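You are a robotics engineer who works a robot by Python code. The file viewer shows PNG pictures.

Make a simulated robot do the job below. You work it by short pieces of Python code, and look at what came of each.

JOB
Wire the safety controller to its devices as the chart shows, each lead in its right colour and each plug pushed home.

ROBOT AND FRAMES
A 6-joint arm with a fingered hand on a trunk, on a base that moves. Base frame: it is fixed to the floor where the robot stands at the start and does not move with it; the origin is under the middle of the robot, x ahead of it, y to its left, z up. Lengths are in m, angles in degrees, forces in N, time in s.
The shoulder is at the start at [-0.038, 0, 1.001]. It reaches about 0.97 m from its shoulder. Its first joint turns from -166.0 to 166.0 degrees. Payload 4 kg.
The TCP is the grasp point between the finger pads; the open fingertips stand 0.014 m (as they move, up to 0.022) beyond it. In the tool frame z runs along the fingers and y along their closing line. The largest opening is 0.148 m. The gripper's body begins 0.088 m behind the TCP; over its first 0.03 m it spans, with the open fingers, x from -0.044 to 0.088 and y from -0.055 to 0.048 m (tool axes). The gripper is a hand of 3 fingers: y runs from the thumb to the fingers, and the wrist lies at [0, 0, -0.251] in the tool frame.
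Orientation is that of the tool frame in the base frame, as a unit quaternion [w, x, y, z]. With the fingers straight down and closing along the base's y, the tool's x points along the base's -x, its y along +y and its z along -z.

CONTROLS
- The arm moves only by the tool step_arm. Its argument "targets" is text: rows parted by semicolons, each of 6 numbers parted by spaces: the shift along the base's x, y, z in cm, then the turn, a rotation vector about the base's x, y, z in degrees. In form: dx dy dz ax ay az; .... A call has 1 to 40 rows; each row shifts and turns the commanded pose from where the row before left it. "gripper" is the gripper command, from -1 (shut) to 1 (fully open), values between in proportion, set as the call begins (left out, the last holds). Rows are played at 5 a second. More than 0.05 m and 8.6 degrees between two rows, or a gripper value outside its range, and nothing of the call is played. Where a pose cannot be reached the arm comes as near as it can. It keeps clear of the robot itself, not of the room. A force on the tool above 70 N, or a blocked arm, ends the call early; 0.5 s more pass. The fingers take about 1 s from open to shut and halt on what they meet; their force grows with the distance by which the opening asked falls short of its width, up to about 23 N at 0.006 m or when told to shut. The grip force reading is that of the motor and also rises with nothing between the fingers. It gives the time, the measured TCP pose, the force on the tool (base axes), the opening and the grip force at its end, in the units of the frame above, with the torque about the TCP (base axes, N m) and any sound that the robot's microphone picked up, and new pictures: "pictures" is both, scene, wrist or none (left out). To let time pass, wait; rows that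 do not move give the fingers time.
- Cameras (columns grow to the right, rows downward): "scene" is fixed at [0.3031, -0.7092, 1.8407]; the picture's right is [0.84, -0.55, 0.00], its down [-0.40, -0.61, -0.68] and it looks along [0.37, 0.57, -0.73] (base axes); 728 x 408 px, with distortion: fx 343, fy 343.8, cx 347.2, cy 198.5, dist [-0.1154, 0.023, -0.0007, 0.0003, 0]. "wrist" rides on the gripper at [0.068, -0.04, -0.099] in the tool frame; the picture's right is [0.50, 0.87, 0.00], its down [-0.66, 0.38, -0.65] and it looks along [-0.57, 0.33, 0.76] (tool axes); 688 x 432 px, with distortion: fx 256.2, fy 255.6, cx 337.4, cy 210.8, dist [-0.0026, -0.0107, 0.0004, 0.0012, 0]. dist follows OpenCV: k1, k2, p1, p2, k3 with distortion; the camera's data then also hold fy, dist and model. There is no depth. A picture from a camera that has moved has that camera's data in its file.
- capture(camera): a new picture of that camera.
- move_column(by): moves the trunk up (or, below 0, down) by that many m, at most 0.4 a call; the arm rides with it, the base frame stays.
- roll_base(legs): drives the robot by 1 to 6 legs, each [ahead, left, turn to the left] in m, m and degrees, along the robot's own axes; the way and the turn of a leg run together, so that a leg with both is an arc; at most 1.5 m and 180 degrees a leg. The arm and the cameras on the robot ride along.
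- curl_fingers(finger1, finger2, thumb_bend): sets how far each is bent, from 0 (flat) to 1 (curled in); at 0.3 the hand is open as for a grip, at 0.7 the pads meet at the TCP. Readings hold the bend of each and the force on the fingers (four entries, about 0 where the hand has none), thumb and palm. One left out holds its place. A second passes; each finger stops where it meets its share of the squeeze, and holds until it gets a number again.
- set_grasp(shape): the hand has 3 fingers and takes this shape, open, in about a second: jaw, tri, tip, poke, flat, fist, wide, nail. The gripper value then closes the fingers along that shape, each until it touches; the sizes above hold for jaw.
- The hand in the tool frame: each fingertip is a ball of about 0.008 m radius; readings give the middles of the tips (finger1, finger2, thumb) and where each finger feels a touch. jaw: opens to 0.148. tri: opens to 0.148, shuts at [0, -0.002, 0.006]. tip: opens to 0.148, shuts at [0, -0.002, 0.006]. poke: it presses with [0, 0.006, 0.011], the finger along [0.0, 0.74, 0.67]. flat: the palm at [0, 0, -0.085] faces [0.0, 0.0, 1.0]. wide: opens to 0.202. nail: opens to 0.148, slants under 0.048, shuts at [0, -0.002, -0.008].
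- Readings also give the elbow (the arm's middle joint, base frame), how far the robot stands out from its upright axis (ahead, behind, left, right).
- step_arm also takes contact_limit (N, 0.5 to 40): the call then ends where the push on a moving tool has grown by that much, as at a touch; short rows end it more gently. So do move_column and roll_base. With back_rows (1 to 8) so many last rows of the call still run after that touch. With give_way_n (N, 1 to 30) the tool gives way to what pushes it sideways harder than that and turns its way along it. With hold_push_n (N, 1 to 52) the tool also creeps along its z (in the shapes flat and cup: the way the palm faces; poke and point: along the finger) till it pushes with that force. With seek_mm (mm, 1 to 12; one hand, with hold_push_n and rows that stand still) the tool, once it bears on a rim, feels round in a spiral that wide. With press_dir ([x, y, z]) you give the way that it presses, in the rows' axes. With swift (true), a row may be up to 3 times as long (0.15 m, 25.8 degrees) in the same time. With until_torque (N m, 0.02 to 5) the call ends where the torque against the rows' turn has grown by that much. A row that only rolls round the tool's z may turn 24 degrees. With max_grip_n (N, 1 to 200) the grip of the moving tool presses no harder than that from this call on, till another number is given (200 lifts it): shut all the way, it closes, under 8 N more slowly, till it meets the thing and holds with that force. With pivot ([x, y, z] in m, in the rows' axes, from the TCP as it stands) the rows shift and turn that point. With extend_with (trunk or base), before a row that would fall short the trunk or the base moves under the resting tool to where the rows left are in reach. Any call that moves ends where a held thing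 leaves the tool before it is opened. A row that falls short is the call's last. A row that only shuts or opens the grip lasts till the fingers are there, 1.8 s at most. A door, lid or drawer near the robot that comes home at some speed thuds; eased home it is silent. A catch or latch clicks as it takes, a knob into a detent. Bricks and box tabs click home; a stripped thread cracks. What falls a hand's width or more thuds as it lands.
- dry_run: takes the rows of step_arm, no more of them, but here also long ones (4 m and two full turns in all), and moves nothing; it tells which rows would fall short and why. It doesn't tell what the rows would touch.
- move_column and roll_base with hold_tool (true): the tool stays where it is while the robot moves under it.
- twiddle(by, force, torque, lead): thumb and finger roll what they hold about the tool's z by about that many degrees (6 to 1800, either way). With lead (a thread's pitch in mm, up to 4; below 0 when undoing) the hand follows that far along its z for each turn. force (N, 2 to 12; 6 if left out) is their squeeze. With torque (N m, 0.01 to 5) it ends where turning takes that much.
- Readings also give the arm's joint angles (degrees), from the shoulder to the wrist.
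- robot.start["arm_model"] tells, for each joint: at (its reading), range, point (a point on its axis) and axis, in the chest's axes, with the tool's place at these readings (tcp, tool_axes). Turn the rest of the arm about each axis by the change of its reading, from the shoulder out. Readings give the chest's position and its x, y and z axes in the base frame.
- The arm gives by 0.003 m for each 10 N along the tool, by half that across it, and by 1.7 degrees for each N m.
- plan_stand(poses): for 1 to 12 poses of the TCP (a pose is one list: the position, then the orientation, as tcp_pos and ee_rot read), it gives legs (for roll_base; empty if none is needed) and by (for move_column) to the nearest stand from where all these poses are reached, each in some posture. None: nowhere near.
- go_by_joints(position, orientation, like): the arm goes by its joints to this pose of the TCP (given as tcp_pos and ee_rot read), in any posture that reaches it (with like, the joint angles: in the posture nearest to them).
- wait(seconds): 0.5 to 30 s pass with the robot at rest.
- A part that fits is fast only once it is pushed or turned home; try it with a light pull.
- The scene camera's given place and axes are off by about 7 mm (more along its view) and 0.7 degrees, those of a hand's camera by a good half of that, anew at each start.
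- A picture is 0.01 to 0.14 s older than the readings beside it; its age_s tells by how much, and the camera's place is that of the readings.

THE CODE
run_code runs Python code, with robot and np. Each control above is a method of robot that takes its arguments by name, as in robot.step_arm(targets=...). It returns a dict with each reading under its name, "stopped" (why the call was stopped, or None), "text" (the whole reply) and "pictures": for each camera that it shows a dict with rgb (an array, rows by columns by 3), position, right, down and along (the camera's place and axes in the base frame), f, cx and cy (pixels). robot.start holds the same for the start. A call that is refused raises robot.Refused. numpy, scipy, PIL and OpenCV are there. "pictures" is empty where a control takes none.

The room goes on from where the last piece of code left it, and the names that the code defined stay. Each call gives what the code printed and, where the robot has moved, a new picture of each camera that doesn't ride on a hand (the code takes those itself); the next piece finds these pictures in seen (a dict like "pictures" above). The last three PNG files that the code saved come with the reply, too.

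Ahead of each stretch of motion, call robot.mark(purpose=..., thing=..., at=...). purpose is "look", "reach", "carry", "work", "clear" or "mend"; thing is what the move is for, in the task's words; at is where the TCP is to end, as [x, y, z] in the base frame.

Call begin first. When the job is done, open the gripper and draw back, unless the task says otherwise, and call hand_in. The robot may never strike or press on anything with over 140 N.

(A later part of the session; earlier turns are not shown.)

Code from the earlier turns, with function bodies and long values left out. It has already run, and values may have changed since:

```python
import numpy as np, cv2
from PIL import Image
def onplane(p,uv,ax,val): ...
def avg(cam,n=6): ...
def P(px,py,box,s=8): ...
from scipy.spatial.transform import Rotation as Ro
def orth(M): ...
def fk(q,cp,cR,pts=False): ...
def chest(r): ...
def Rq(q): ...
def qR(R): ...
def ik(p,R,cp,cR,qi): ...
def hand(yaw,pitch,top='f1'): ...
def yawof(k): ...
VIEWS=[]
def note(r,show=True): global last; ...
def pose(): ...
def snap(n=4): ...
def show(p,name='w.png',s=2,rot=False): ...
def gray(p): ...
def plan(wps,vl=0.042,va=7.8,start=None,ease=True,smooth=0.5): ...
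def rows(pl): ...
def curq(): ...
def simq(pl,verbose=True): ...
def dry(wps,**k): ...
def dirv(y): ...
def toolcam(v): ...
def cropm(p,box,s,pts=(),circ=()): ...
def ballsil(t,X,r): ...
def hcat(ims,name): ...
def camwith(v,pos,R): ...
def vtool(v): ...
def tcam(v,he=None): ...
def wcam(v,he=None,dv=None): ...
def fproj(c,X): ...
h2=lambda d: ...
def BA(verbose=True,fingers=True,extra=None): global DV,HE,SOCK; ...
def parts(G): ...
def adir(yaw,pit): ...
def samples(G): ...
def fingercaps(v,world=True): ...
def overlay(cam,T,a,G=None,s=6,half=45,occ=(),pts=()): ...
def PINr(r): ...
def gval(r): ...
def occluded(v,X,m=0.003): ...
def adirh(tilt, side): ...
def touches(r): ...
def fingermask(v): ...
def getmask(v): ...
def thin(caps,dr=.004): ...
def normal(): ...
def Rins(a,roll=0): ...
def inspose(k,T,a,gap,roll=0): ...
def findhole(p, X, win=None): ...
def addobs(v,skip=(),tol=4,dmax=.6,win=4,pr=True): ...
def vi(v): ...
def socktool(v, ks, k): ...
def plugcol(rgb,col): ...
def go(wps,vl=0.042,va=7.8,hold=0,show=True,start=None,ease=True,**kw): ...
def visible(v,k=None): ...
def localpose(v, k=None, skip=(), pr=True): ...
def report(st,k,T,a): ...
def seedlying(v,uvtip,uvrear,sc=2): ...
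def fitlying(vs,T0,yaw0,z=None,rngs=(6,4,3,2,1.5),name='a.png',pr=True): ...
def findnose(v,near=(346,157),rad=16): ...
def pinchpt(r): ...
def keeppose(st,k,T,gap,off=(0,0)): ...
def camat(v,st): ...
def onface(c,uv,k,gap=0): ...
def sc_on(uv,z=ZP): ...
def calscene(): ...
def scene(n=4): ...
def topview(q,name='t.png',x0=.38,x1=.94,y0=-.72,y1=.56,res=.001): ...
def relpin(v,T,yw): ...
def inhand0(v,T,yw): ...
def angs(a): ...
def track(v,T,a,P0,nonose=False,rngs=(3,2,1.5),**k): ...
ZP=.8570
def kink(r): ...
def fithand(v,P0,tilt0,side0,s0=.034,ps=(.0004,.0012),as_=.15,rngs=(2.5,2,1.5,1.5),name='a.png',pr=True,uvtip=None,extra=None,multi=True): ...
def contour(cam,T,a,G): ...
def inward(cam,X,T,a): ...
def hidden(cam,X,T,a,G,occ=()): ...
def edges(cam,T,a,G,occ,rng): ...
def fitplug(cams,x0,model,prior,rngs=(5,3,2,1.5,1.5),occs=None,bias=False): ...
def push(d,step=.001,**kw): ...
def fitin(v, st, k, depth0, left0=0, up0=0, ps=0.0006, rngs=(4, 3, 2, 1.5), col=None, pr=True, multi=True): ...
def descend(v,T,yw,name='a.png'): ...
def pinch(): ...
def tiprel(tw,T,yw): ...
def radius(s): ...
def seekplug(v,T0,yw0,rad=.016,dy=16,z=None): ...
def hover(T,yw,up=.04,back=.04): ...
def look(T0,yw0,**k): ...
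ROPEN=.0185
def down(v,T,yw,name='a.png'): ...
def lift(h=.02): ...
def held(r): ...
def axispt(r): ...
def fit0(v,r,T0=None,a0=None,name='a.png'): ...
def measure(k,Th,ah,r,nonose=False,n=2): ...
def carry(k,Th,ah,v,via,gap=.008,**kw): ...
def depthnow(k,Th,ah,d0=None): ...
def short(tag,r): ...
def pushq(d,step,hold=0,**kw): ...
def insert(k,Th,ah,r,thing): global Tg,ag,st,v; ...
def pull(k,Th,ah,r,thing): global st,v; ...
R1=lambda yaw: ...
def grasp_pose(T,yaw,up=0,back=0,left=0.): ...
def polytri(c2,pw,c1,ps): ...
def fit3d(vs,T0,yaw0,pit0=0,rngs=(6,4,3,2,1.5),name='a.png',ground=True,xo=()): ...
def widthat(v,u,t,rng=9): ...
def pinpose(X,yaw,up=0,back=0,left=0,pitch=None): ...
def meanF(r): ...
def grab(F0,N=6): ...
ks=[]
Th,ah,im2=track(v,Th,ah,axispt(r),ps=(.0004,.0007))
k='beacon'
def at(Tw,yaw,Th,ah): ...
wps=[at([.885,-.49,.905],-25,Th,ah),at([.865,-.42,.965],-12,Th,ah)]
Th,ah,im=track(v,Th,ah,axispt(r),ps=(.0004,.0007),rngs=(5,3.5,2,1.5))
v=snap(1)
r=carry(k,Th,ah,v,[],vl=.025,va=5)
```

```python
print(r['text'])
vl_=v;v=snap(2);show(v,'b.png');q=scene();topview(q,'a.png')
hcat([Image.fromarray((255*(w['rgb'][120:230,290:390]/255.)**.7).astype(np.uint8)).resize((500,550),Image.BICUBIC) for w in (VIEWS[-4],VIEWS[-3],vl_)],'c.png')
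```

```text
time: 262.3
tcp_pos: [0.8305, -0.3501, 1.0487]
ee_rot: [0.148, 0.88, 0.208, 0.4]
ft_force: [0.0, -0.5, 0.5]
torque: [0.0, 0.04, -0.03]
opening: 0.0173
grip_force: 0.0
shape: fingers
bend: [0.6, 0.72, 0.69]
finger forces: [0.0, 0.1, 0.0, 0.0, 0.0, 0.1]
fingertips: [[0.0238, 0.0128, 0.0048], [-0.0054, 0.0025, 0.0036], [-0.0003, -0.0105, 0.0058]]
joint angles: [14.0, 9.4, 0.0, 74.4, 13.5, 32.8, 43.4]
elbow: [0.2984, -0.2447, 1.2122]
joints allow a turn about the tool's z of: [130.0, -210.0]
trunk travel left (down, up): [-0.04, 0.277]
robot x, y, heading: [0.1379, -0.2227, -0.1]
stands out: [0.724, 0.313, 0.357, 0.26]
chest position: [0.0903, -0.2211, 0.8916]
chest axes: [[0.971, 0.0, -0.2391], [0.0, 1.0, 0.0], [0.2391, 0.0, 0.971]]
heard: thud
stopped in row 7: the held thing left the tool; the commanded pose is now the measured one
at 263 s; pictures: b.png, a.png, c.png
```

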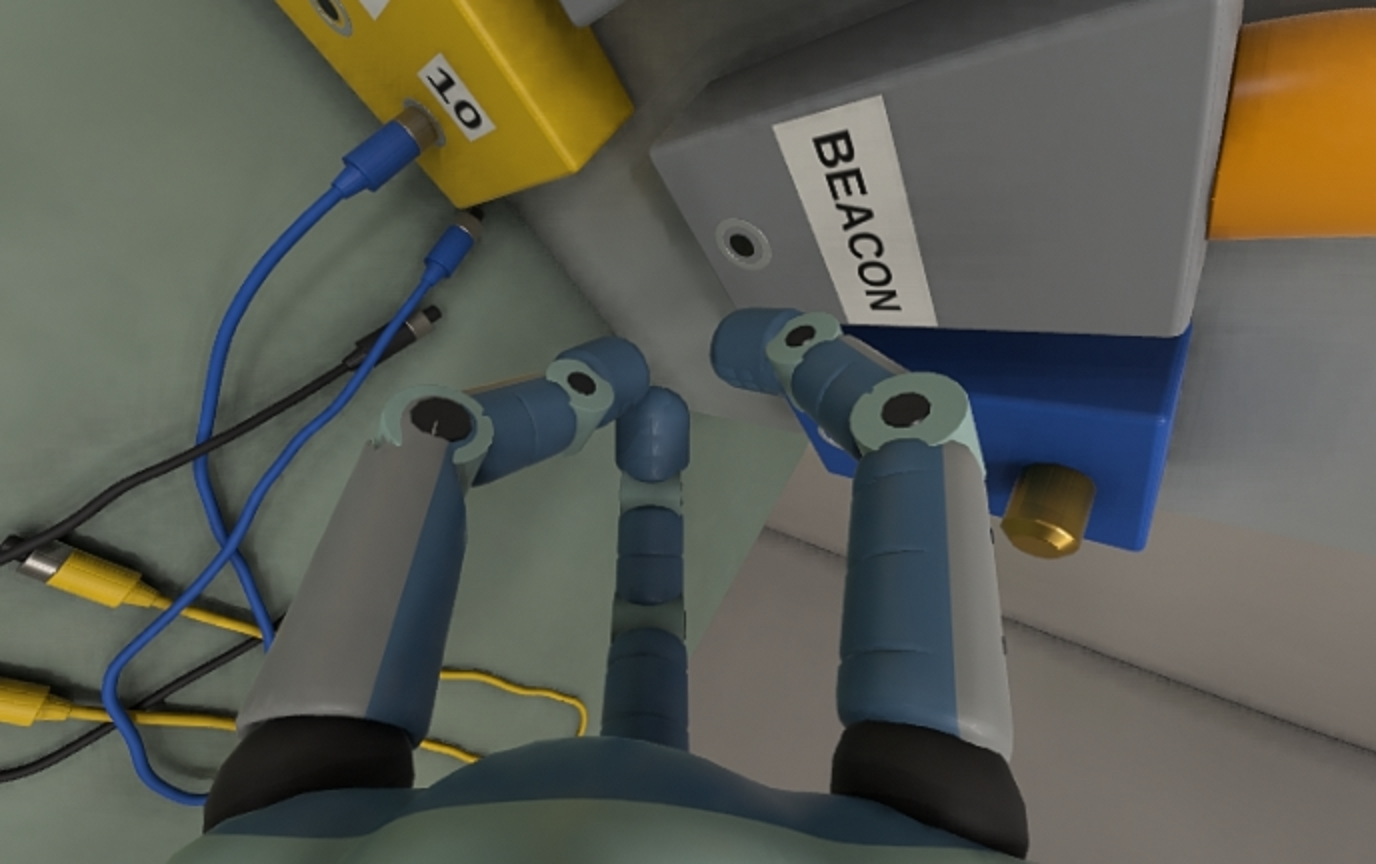

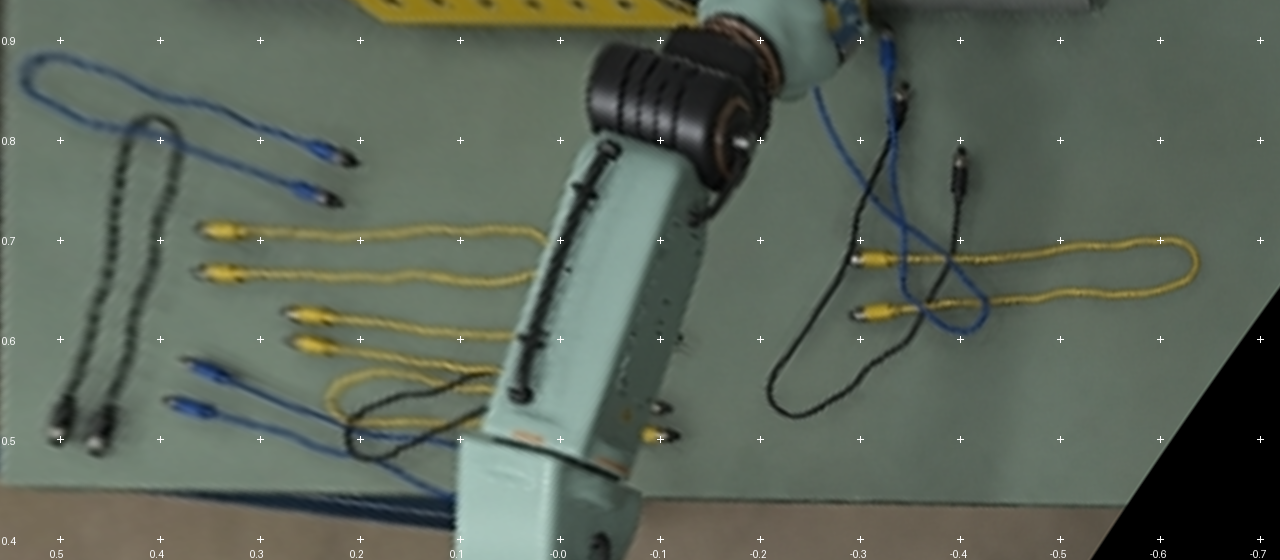

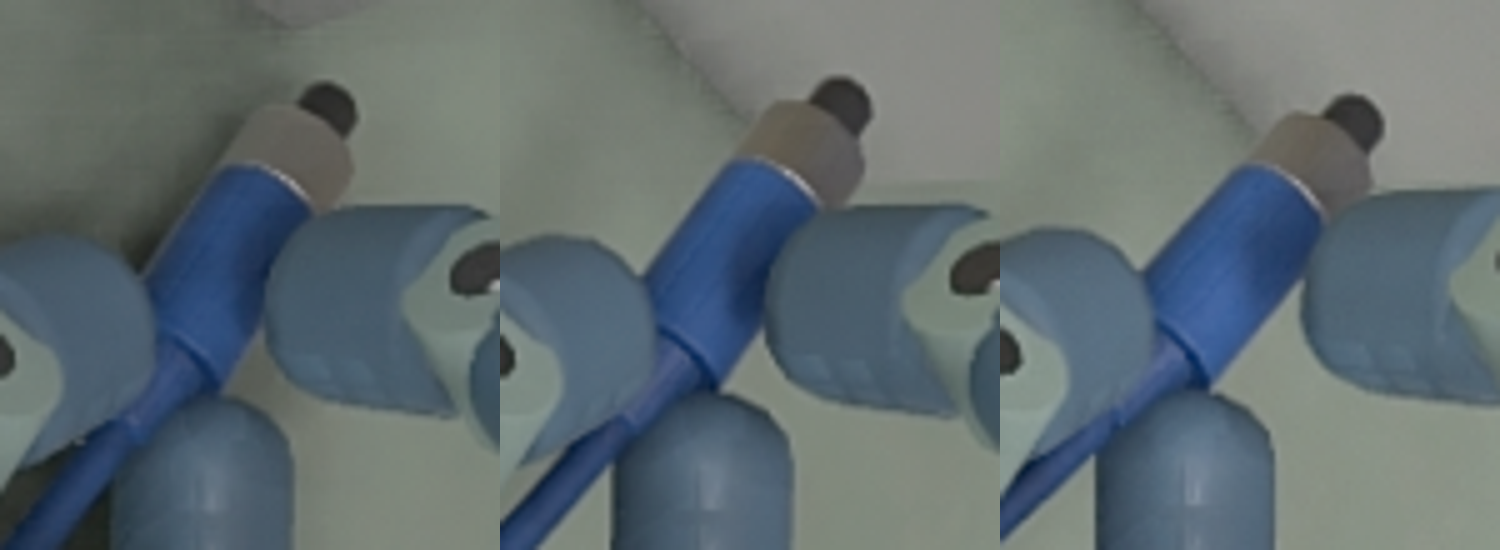

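```python
v=snap(4);vF=v;c=wcam(v)
T0,y0=seedlying(v,(477,212),(425,283));print(T0,y0)
for p0 in (0,-10): TB,yB,pB=fit3d([v],T0,y0,p0,rngs=(3,2,1.5),name='a.png')
T0,y0=seedlying(v,(438,312),(345,367));print(T0,y0)
xo=[(onplane(c,np.array([205,152.]),2,.868),onplane(c,np.array([175,195.]),2,.868),.003)]
TK,yK,pK=fit3d([v],T0,y0,0,rngs=(3,2,1.5),name='b.png',xo=xo)
q=scene(6);Image.fromarray(q['rgb'][235:335,360:460]).resize((1000,1000),Image.BICUBIC).save('c.png')
```

```text
[ 0.91239805 -0.32625346  0.857     ] 6.584416003800901
tip [ 0.9132 -0.3266  0.8558] yaw 5.5 pitch -8.0 80 75 cone [ 0.8669 -0.331   0.8624]
tip [ 0.9132 -0.3266  0.8558] yaw 5.5 pitch -8.1 80 75 cone [ 0.8669 -0.331   0.8624]
[ 0.85655641 -0.34619653  0.857     ] -15.654020944245909
tip [ 0.856  -0.3449  0.8594] yaw -14.2 pitch 3.3 63 62 cone [ 0.8105 -0.3333  0.8566]
at 263 s; pictures: a.png, b.png, c.png
```

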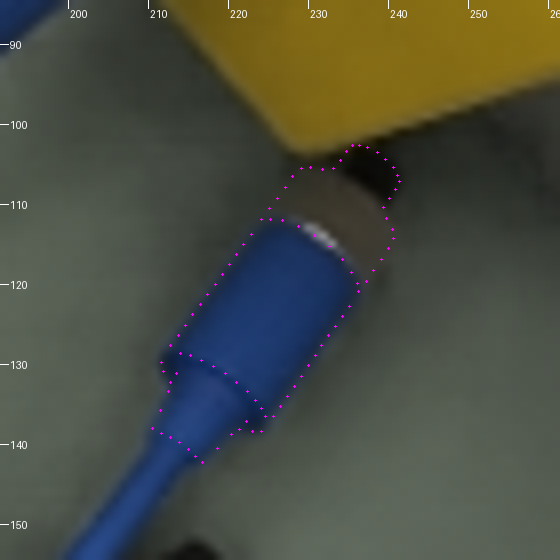

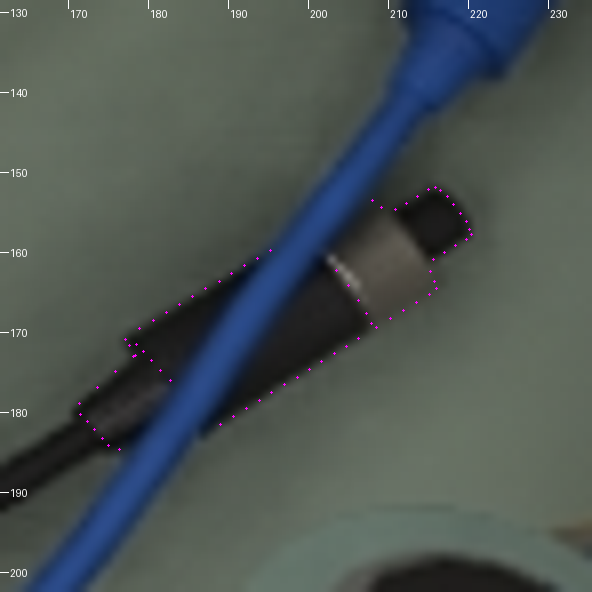

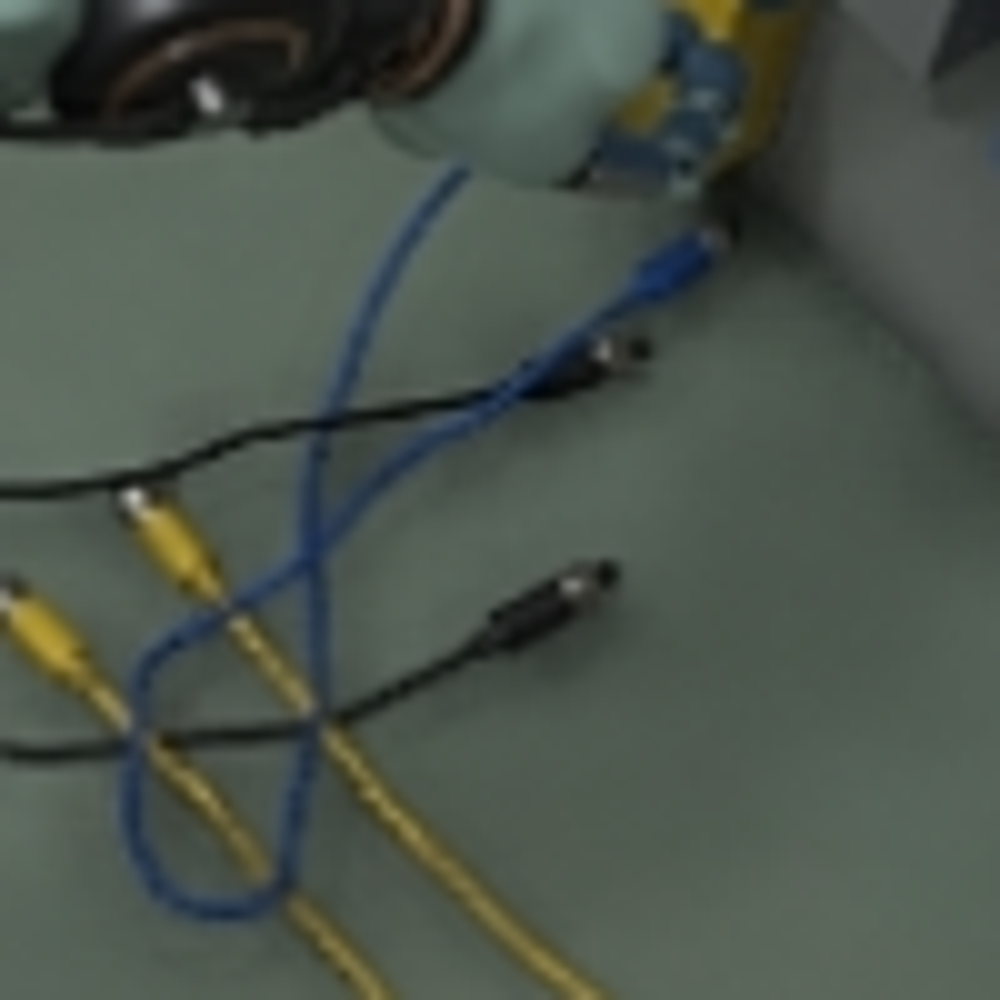

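```python
ROLL=2.5
cone=TB-adir(*np.radians([yB,pB]))*.047;yh=yB+16
Tv=np.r_[cone[:2],ZP]+dirv(yh)*.047     # stand-in tip for a hand turned 16 degrees against the plug
robot.mark(purpose='mend',thing='fallen blue lead plug',at=list(map(float,grasp_pose(Tv,yh)[0])))
p0,R0=vtool(v)
wps=[(np.array([.815,-.365,.99]),hand(12,38)),grasp_pose(Tv,yh,.026,.012,-.002)]
simq(plan(wps))
r=go(wps,start=vtool(v),gripper=gval(ROPEN),max_grip_n=8,hold=1)
v=snap(3);show(v,'b.png');TB,yB,pB=fit3d([vF,v],TB,yB,pB,rngs=(4,3,2,1.5),ground=False)
```

```text
n 6 q end [ 21.  25.  77.  65.  42. -21.] min [ 16.  10.  77.  24.  32. -21.] max [23. 25. 81. 65. 42. 32.] maxstep [ 4.  5.  3. 19.  4. 23.] err 0.000
stop: None | t 264.6 tcp [0.8563, -0.3359, 0.8963] F [0.8, -0.8, -0.7] T [0.0, 0.03, 0.01] bend [0.64, 0.64, 0.64] ff [0.0, 0.1, 0.0, 0.1, 0.1, 0.0] q [21.2, 24.5, 0.0, 76.7, 64.2, 41.6, -20.8]
    ["joints allow a turn about the tool's z of: [190.0, -150.0]"]
    err mm [-0.   1.9  0.3] deg [-0.18  0.17 -0.08]
tip [ 0.912  -0.326   0.8581] yaw 5.0 pitch -9.6 137 129 cone [ 0.8659 -0.33    0.866 ]
at 265 s; pictures: scene, b.png, a.png
```

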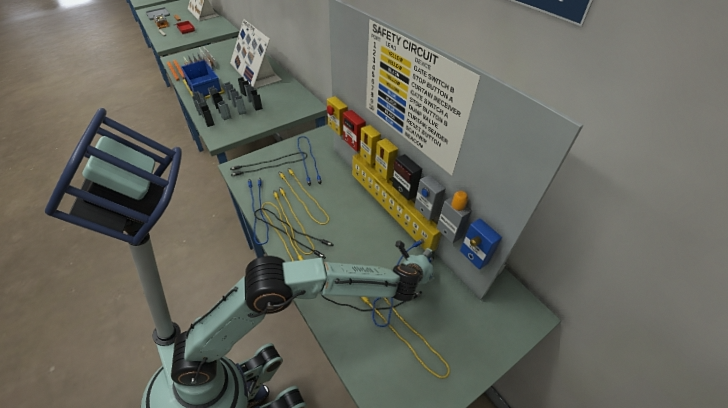

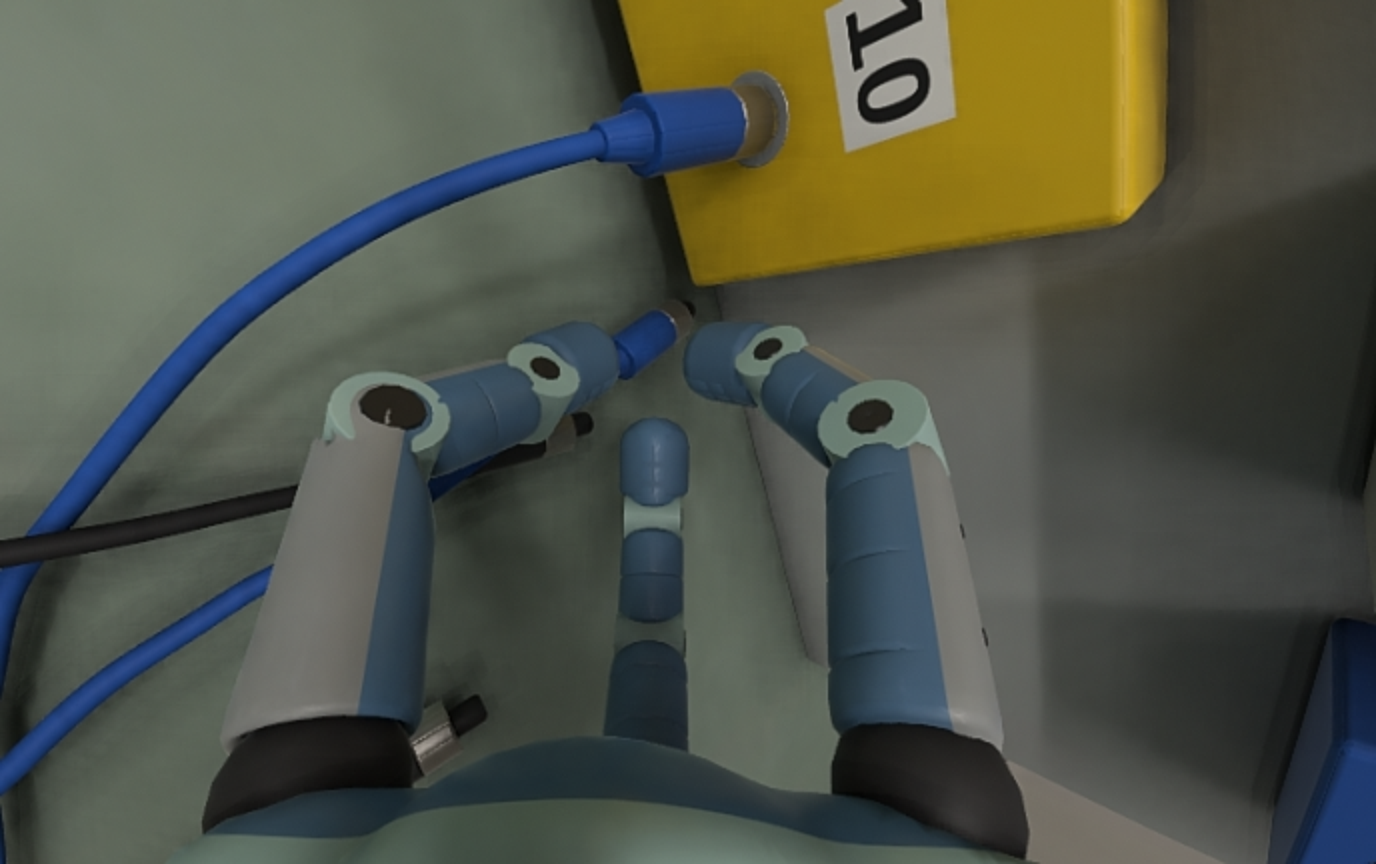

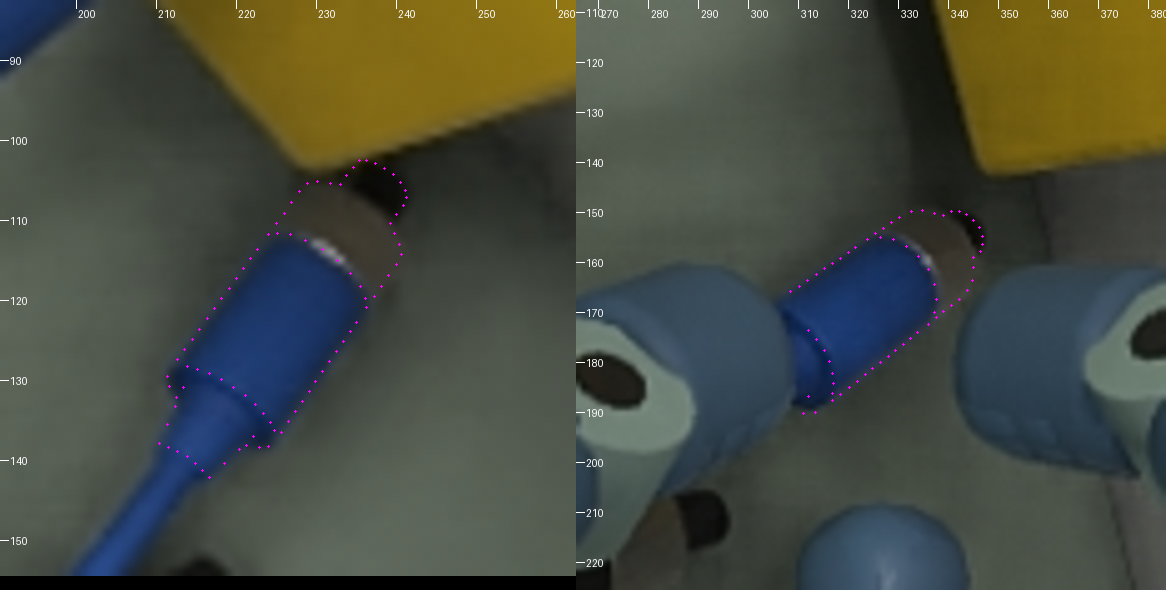

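```python
TB,yB,pB=fit3d([vF,v],TB,yB,pB,rngs=(2,1.5),name=None)
cone=TB-adir(*np.radians([yB,pB]))*.0478;Tv=np.r_[cone[:2],ZP]+dirv(yh)*.047
r=go([grasp_pose(Tv,yh,.013,.001),grasp_pose(Tv,yh,-.001)],vl=.012,start=vtool(v),hold=1)
v=snap(3);show(v,'b.png');TB,yB,pB=fit3d([v],TB,yB,pB,rngs=(4,3,2,1.5))
pp,RR=vtool(v);tw=pp+v['tips']@RR.T;tiprel(tw,TB,yB);print(tw.round(4))
```

```text
tip [ 0.9126 -0.3261  0.8577] yaw 5.0 pitch -9.1 137 126 cone [ 0.8663 -0.3302  0.8651]
stop: None | t 266.1 tcp [0.8659, -0.3323, 0.8699] F [0.1, 0.2, 2.3] T [0.02, -0.03, 0.02] bend [0.64, 0.65, 0.64] ff [0.1, 1.0, 0.1, 0.0, 1.5, 0.1] q [20.4, 27.1, 0.0, 76.8, 67.6, 39.8, -24.4]
    ['touch: [-, [-0.0231, 0.0092, 0.0109], [-0.0055, -0.0199, 0.0154]]', "joints allow a turn about the tool's z of: [190.0, -140.0]"]
    err mm [ 0.4 -1.5  0.9] deg [ 0.24 -0.08 -0.11]
tip [ 0.9129 -0.3274  0.8551] yaw 3.1 pitch -9.6 56 53 cone [ 0.8667 -0.3298  0.8629]
f1 s 32.6 left 2.7 up 25.4
f2 s 44.4 left -16.9 up 4.8
th s 54.6 left 12.8 up 5.0
[[ 0.8802 -0.3264  0.8805]
 [ 0.8695 -0.3466  0.8599]
 [ 0.8577 -0.3175  0.8601]]
at 267 s; pictures: scene, b.png, a.png
```

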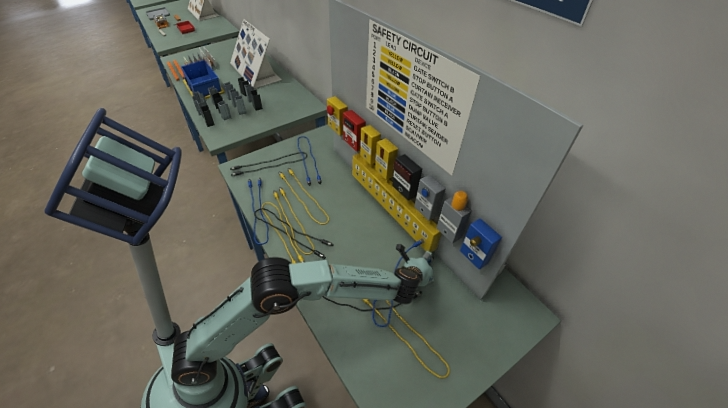

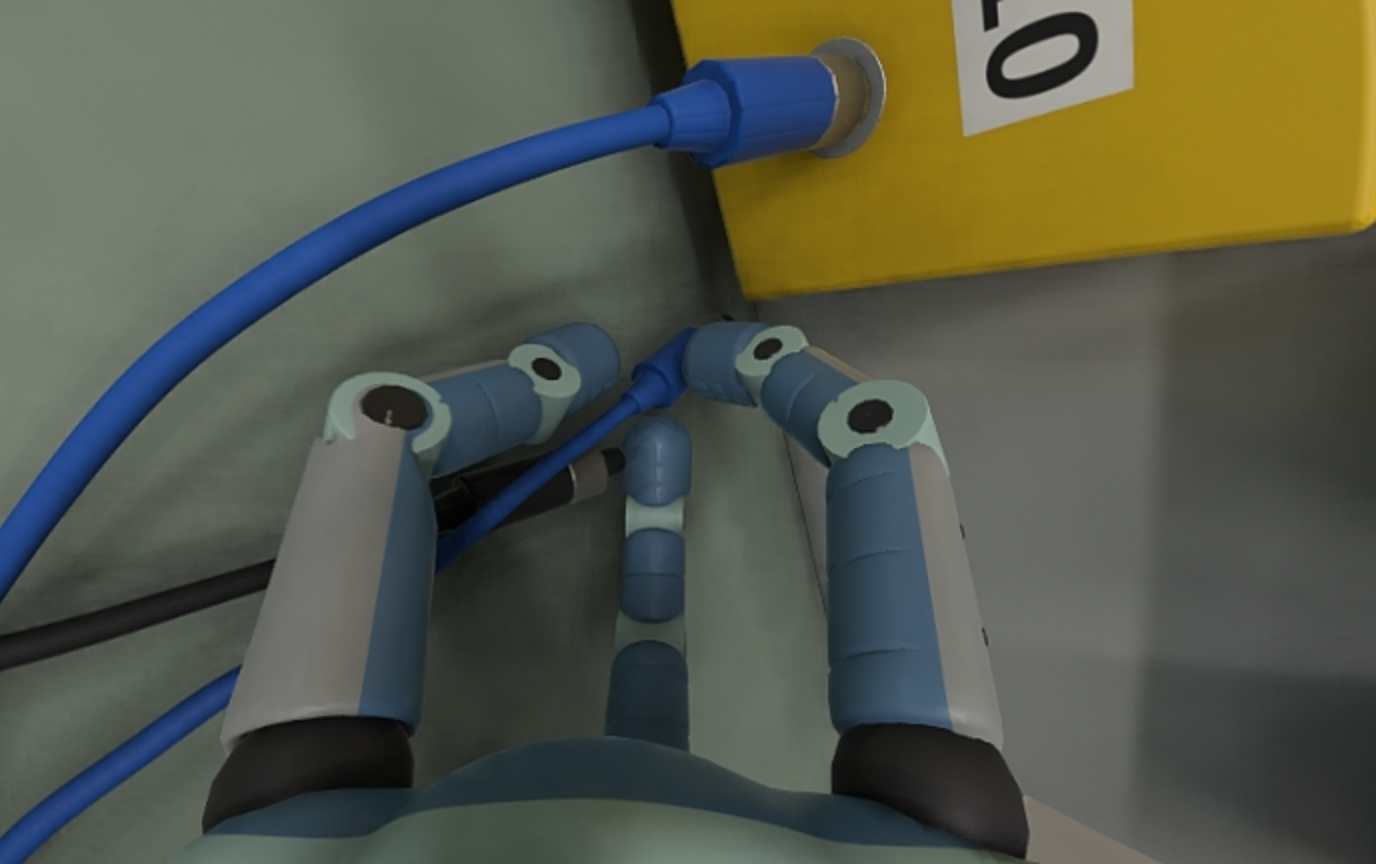

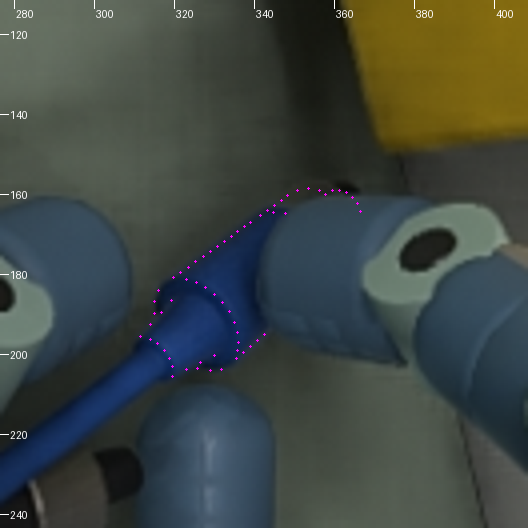

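```python
r=note(robot.step_arm(targets='0 .1 -.17 0 0 -4'),False)
r=note(robot.curl_fingers(finger2=.80,thumb_bend=.80),False);short('closed',r);print(touches(r))
v=snap(1);ia=Image.fromarray((255*(v['rgb'][110:250,270:410]/255.)**.7).astype(np.uint8)).resize((630,630),Image.BICUBIC)
r=note(robot.step_arm(targets='-.1 0 .4 0 0 0;-.3 -.1 .6 0 0 0;-.4 -.2 .6 0 0 0;-.3 -.2 .4 0 0 0'),False);short('lifted',r);print(touches(r))
v=snap(2);ib=Image.fromarray((255*(v['rgb'][110:250,270:410]/255.)**.7).astype(np.uint8)).resize((630,630),Image.BICUBIC);hcat([ia,ib],'b.png')
```

```text
closed | t 268.6 stop False F [0.2, 0.0, -0.4] ff [0.7, 1.9, 0.1, 0.0, 1.7, 0.0] []
   kink f2 -28 thumb -38 mean -33 tips [[0.0157, 0.0107, 0.0063], [-0.0093, 0.0049, 0.002], [0.0003, -0.0089, 0.0044]] open 0.0096 grip 2.4
[[0.0093, 0.0082, 0.0083], [-0.0035, 0.0034, 0.0039], [0.001, -0.0033, 0.003]]
lifted | t 270.0 stop False F [-1.3, -0.9, -0.5] ff [0.3, 0.0, 0.0, 0.0, 0.0, 0.0] []
None
at 270 s; pictures: scene, b.png
```

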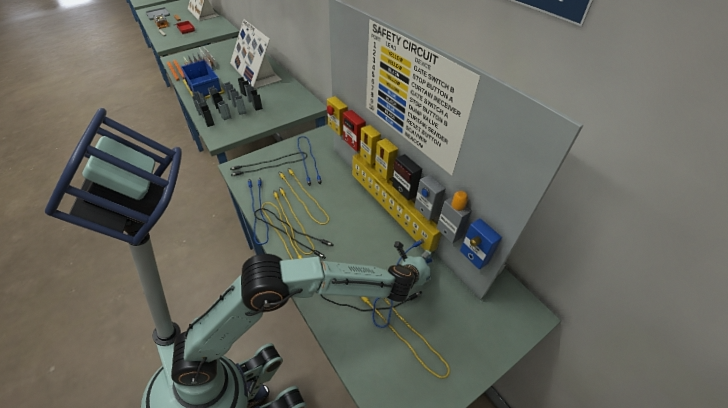

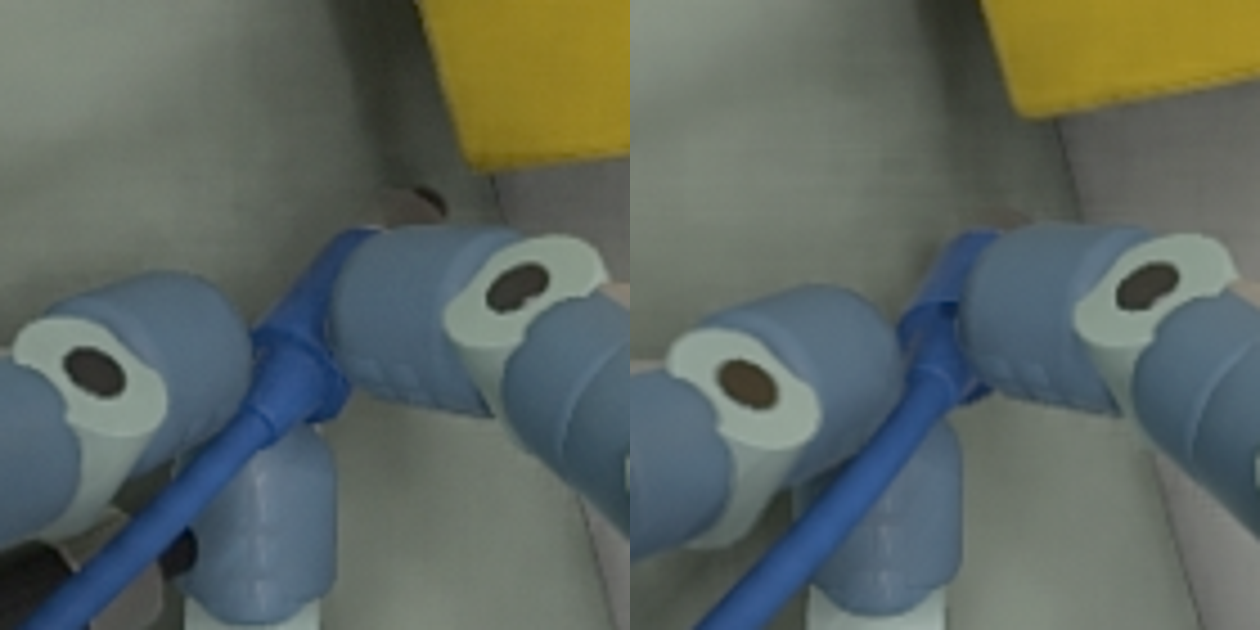

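```python
r=note(robot.step_arm(targets=';'.join(['0 0 0 0 0 0']*4),gripper=-1,max_grip_n=14),False);short('tripod',r);print(touches(r),r['fingertips'])
v=snap(2);ia=Image.fromarray((255*(v['rgb'][110:250,270:410]/255.)**.7).astype(np.uint8)).resize((630,630),Image.BICUBIC)
r=note(robot.step_arm(targets='-.3 -.3 .5 0 0 0;-.7 -.7 1 0 -4 -3;-.7 -.7 1 0 -4 -3;-.3 -.3 .5 0 -2 -2'),False);short('lifted',r);print(touches(r),r['fingertips'])
v=snap(2);ib=Image.fromarray((255*(v['rgb'][110:250,270:410]/255.)**.7).astype(np.uint8)).resize((630,630),Image.BICUBIC);hcat([ia,ib],'b.png');show(v,'a.png')
```

```text
tripod | t 273.4 stop False F [-0.1, -0.2, -0.6] ff [4.3, 0.1, 0.1, 0.1, 0.0, 0.0] []
[[0.0075, 0.0065, 0.0071], None, None] [[0.0124, 0.0074, 0.0055], [-0.0063, 0.0032, 0.0067], [-0.0002, -0.0041, 0.0062]]
lifted | t 274.9 stop False F [0.5, -0.7, -0.1] ff [8.1, 0.1, 0.0, 0.0, 0.0, 0.0] []
[[0.0065, 0.0061, 0.0068], None, None] [[0.0115, 0.0073, 0.0051], [-0.0052, 0.0038, 0.0074], [0.0002, -0.0022, 0.0062]]
at 275 s; pictures: scene, b.png, a.png
```

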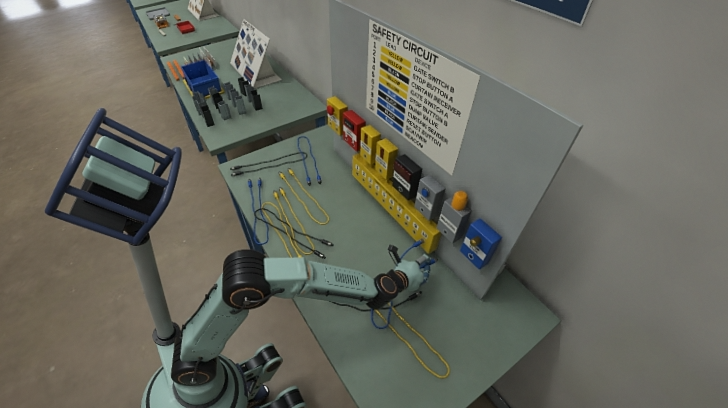

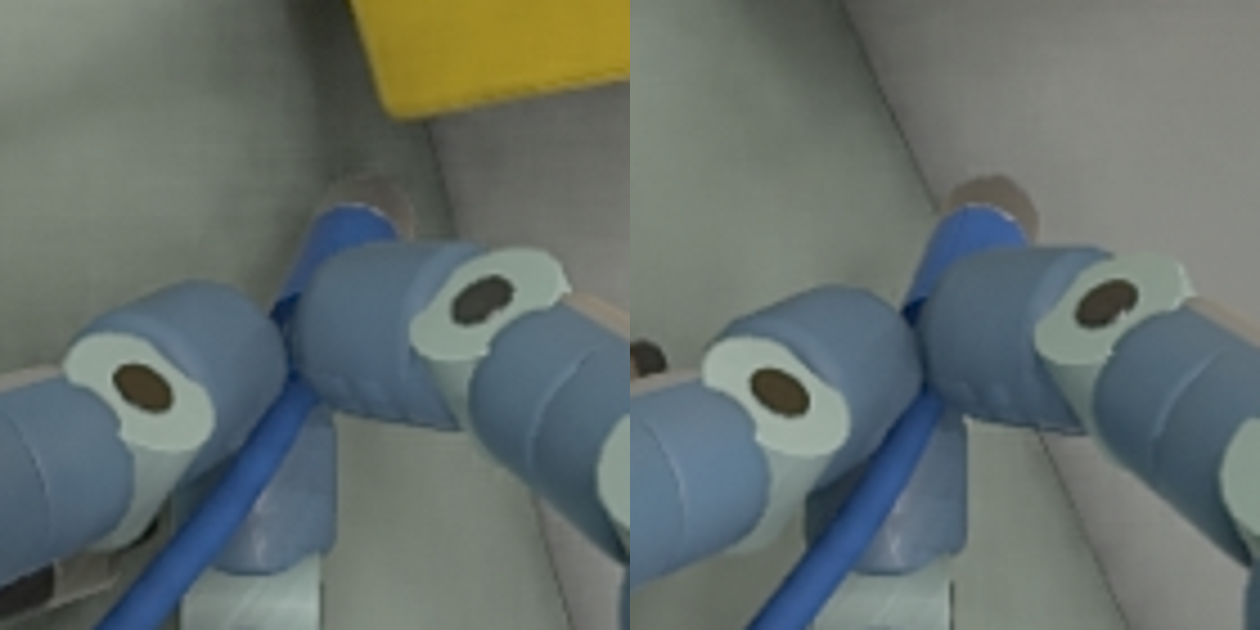

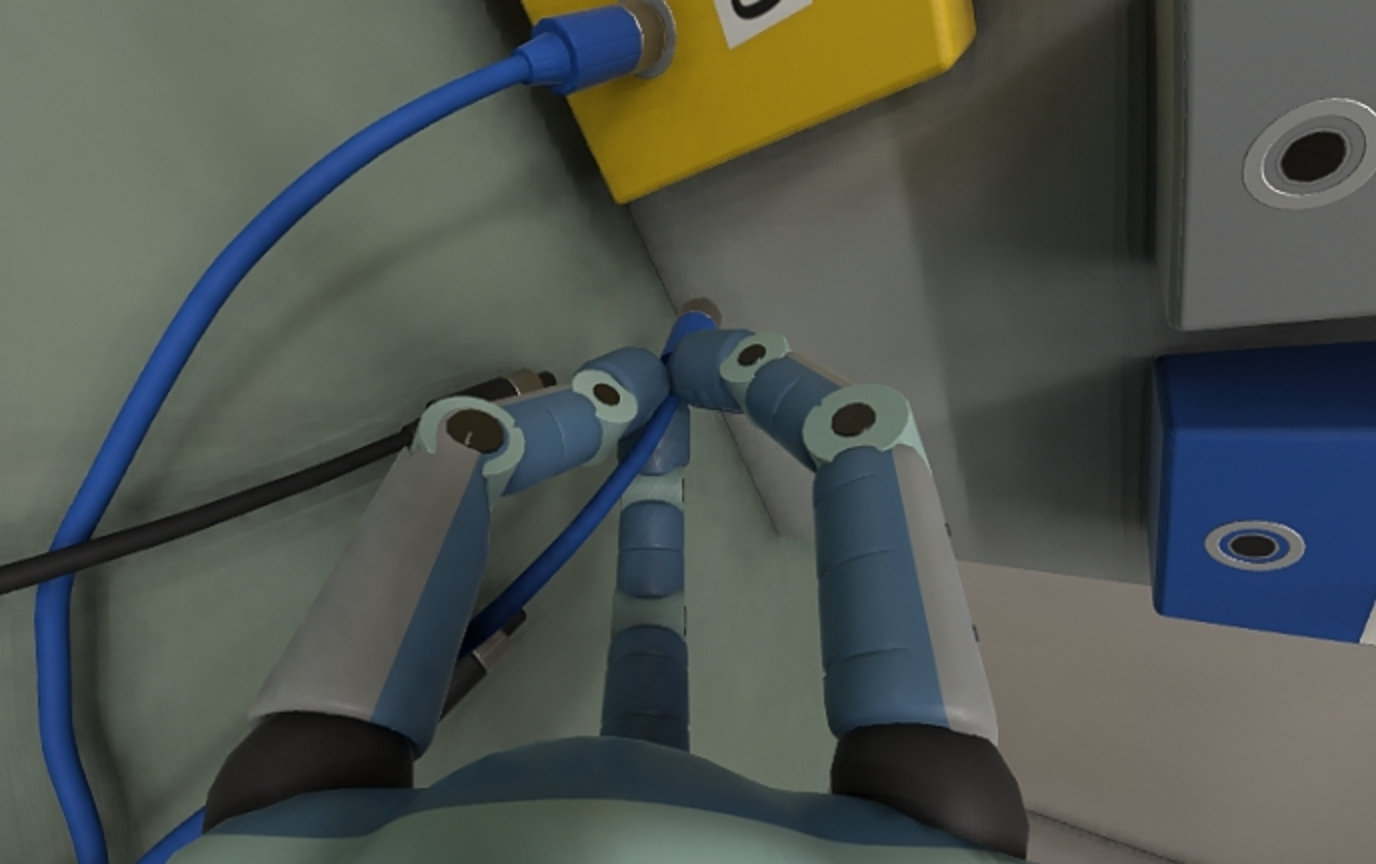

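```python
v=snap(6);ims=[]
for t0,s0 in((15,-5),(5,-5),(22,-5)):
    Tt,at_,im=fithand(v,np.array([.002,.004,.007]),t0,s0,s0=.047,uvtip=np.array([351.,156]),ps=(.0012,.0012),as_=.3,name=None,rngs=(3,2,1.5,1.5));ims.append(im)
hcat(ims[:2],'a.png')
Image.fromarray((255*(v['rgb'][135:215,305:385]/255.)**.55).astype(np.uint8)).resize((960,960),Image.BICUBIC).save('b.png')
```

```text
tip tool [0.006  0.0147 0.057 ] uv [351.3 153.5] tilt 8.9 side -7.0 s 0.0512 pinch-axis l 1.0 h -0.9 sc 37.1 41 bias [0.09]
tip tool [0.0058 0.0151 0.0577] uv [351.5 153.5] tilt 9.2 side -7.3 s 0.0520 pinch-axis l 1.1 h -0.6 sc 37.5 40 bias [0.02]
tip tool [0.006  0.015  0.0572] uv [351.6 153.5] tilt 9.6 side -7.3 s 0.0515 pinch-axis l 1.0 h -0.5 sc 36.8 39 bias [0.02]
at 275 s; pictures: a.png, b.png
```

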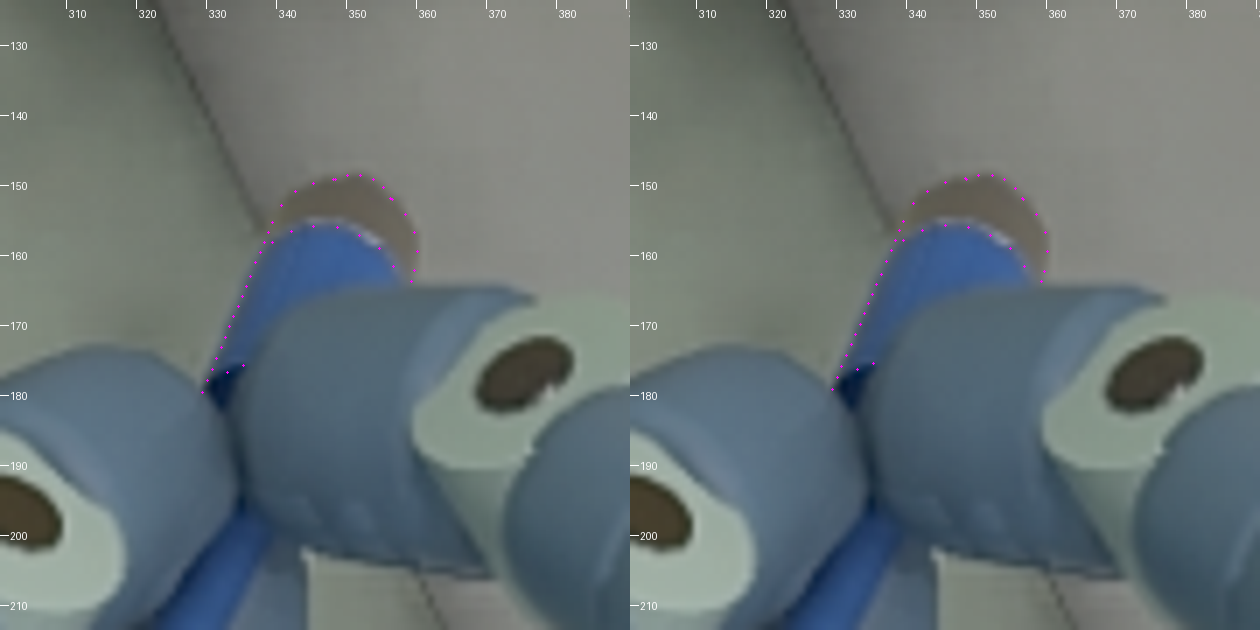

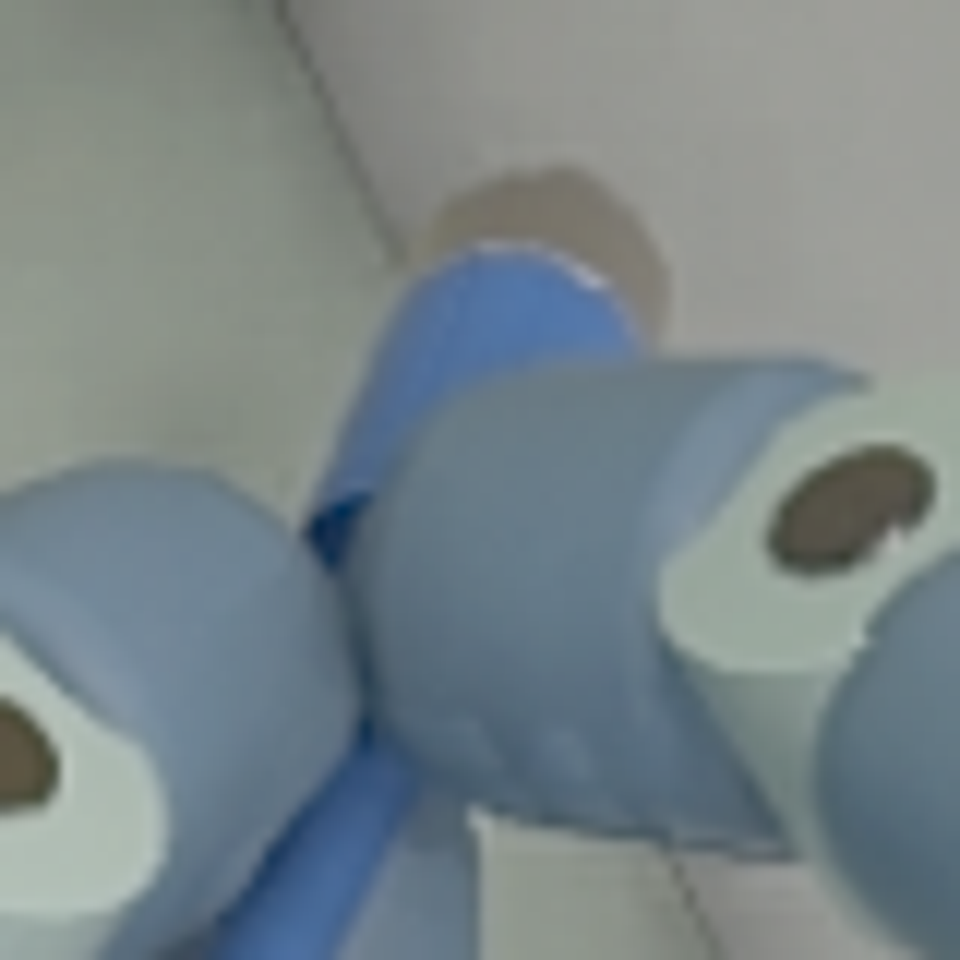

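```python
Th,ah=np.array([.006,.015,.0572]),adirh(*np.radians([9.2,-7.2]));k='beacon'
robot.mark(purpose='carry',thing='blue lead plug to the beacon',at=list(map(float,inspose(k,Th,ah,.01)[0])))
pa,Ra=inspose(k,Th,ah,.045)
r=carry(k,Th,ah,v,[(pa+[0,0,-.06],Ra)],gap=.011,vl=.03,va=6);print(touches(r),r['fingertips'])
v=snap(4);show(v,'b.png')
P3=np.array([.002,.004,.007])
Th,ah,im=track(v,Th,ah,P3,ps=(.0012,.0012),as_=.3);im.save('a.png');st=localpose(v,k);e=report(st,k,Th,ah)
```

```text
n 7 q end [ 21.   8. 100. 128.  35. -71.] min [ 21.   6.  97. 105.  31. -82.] max [ 22.  15. 110. 136.  42. -56.] maxstep [ 1.  3.  6. 14.  5. 13.] err 0.000
carried None 276.7 [8.2, 0.1, 0.1, 0.0, 0.0, 0.0] [-0.6, -0.7, -0.3] [20.9, 7.4, 0.0, 100.1, 126.8, 34.6, -70.4]
[[0.0074, 0.0057, 0.0056], None, None] [[0.0115, 0.0073, 0.0051], [-0.0052, 0.0038, 0.0074], [0.0002, -0.0022, 0.0062]]
tip tool [0.0053 0.0151 0.0592] uv [351.1 153. ] tilt 8.5 side -6.5 s 0.0534 pinch-axis l 1.9 h -0.6 sc 34.8 41 bias [-0.03]
holes ['8', '9'] shift [-1.4  1.  -0.9] [-0.    0.03  0.03] maxres 1.4
nose rel. hole: in -9.6 left 0.3 up 0.4 mm; axis left 0.5 up -1.0 deg
at 277 s; pictures: scene, b.png, a.png
```

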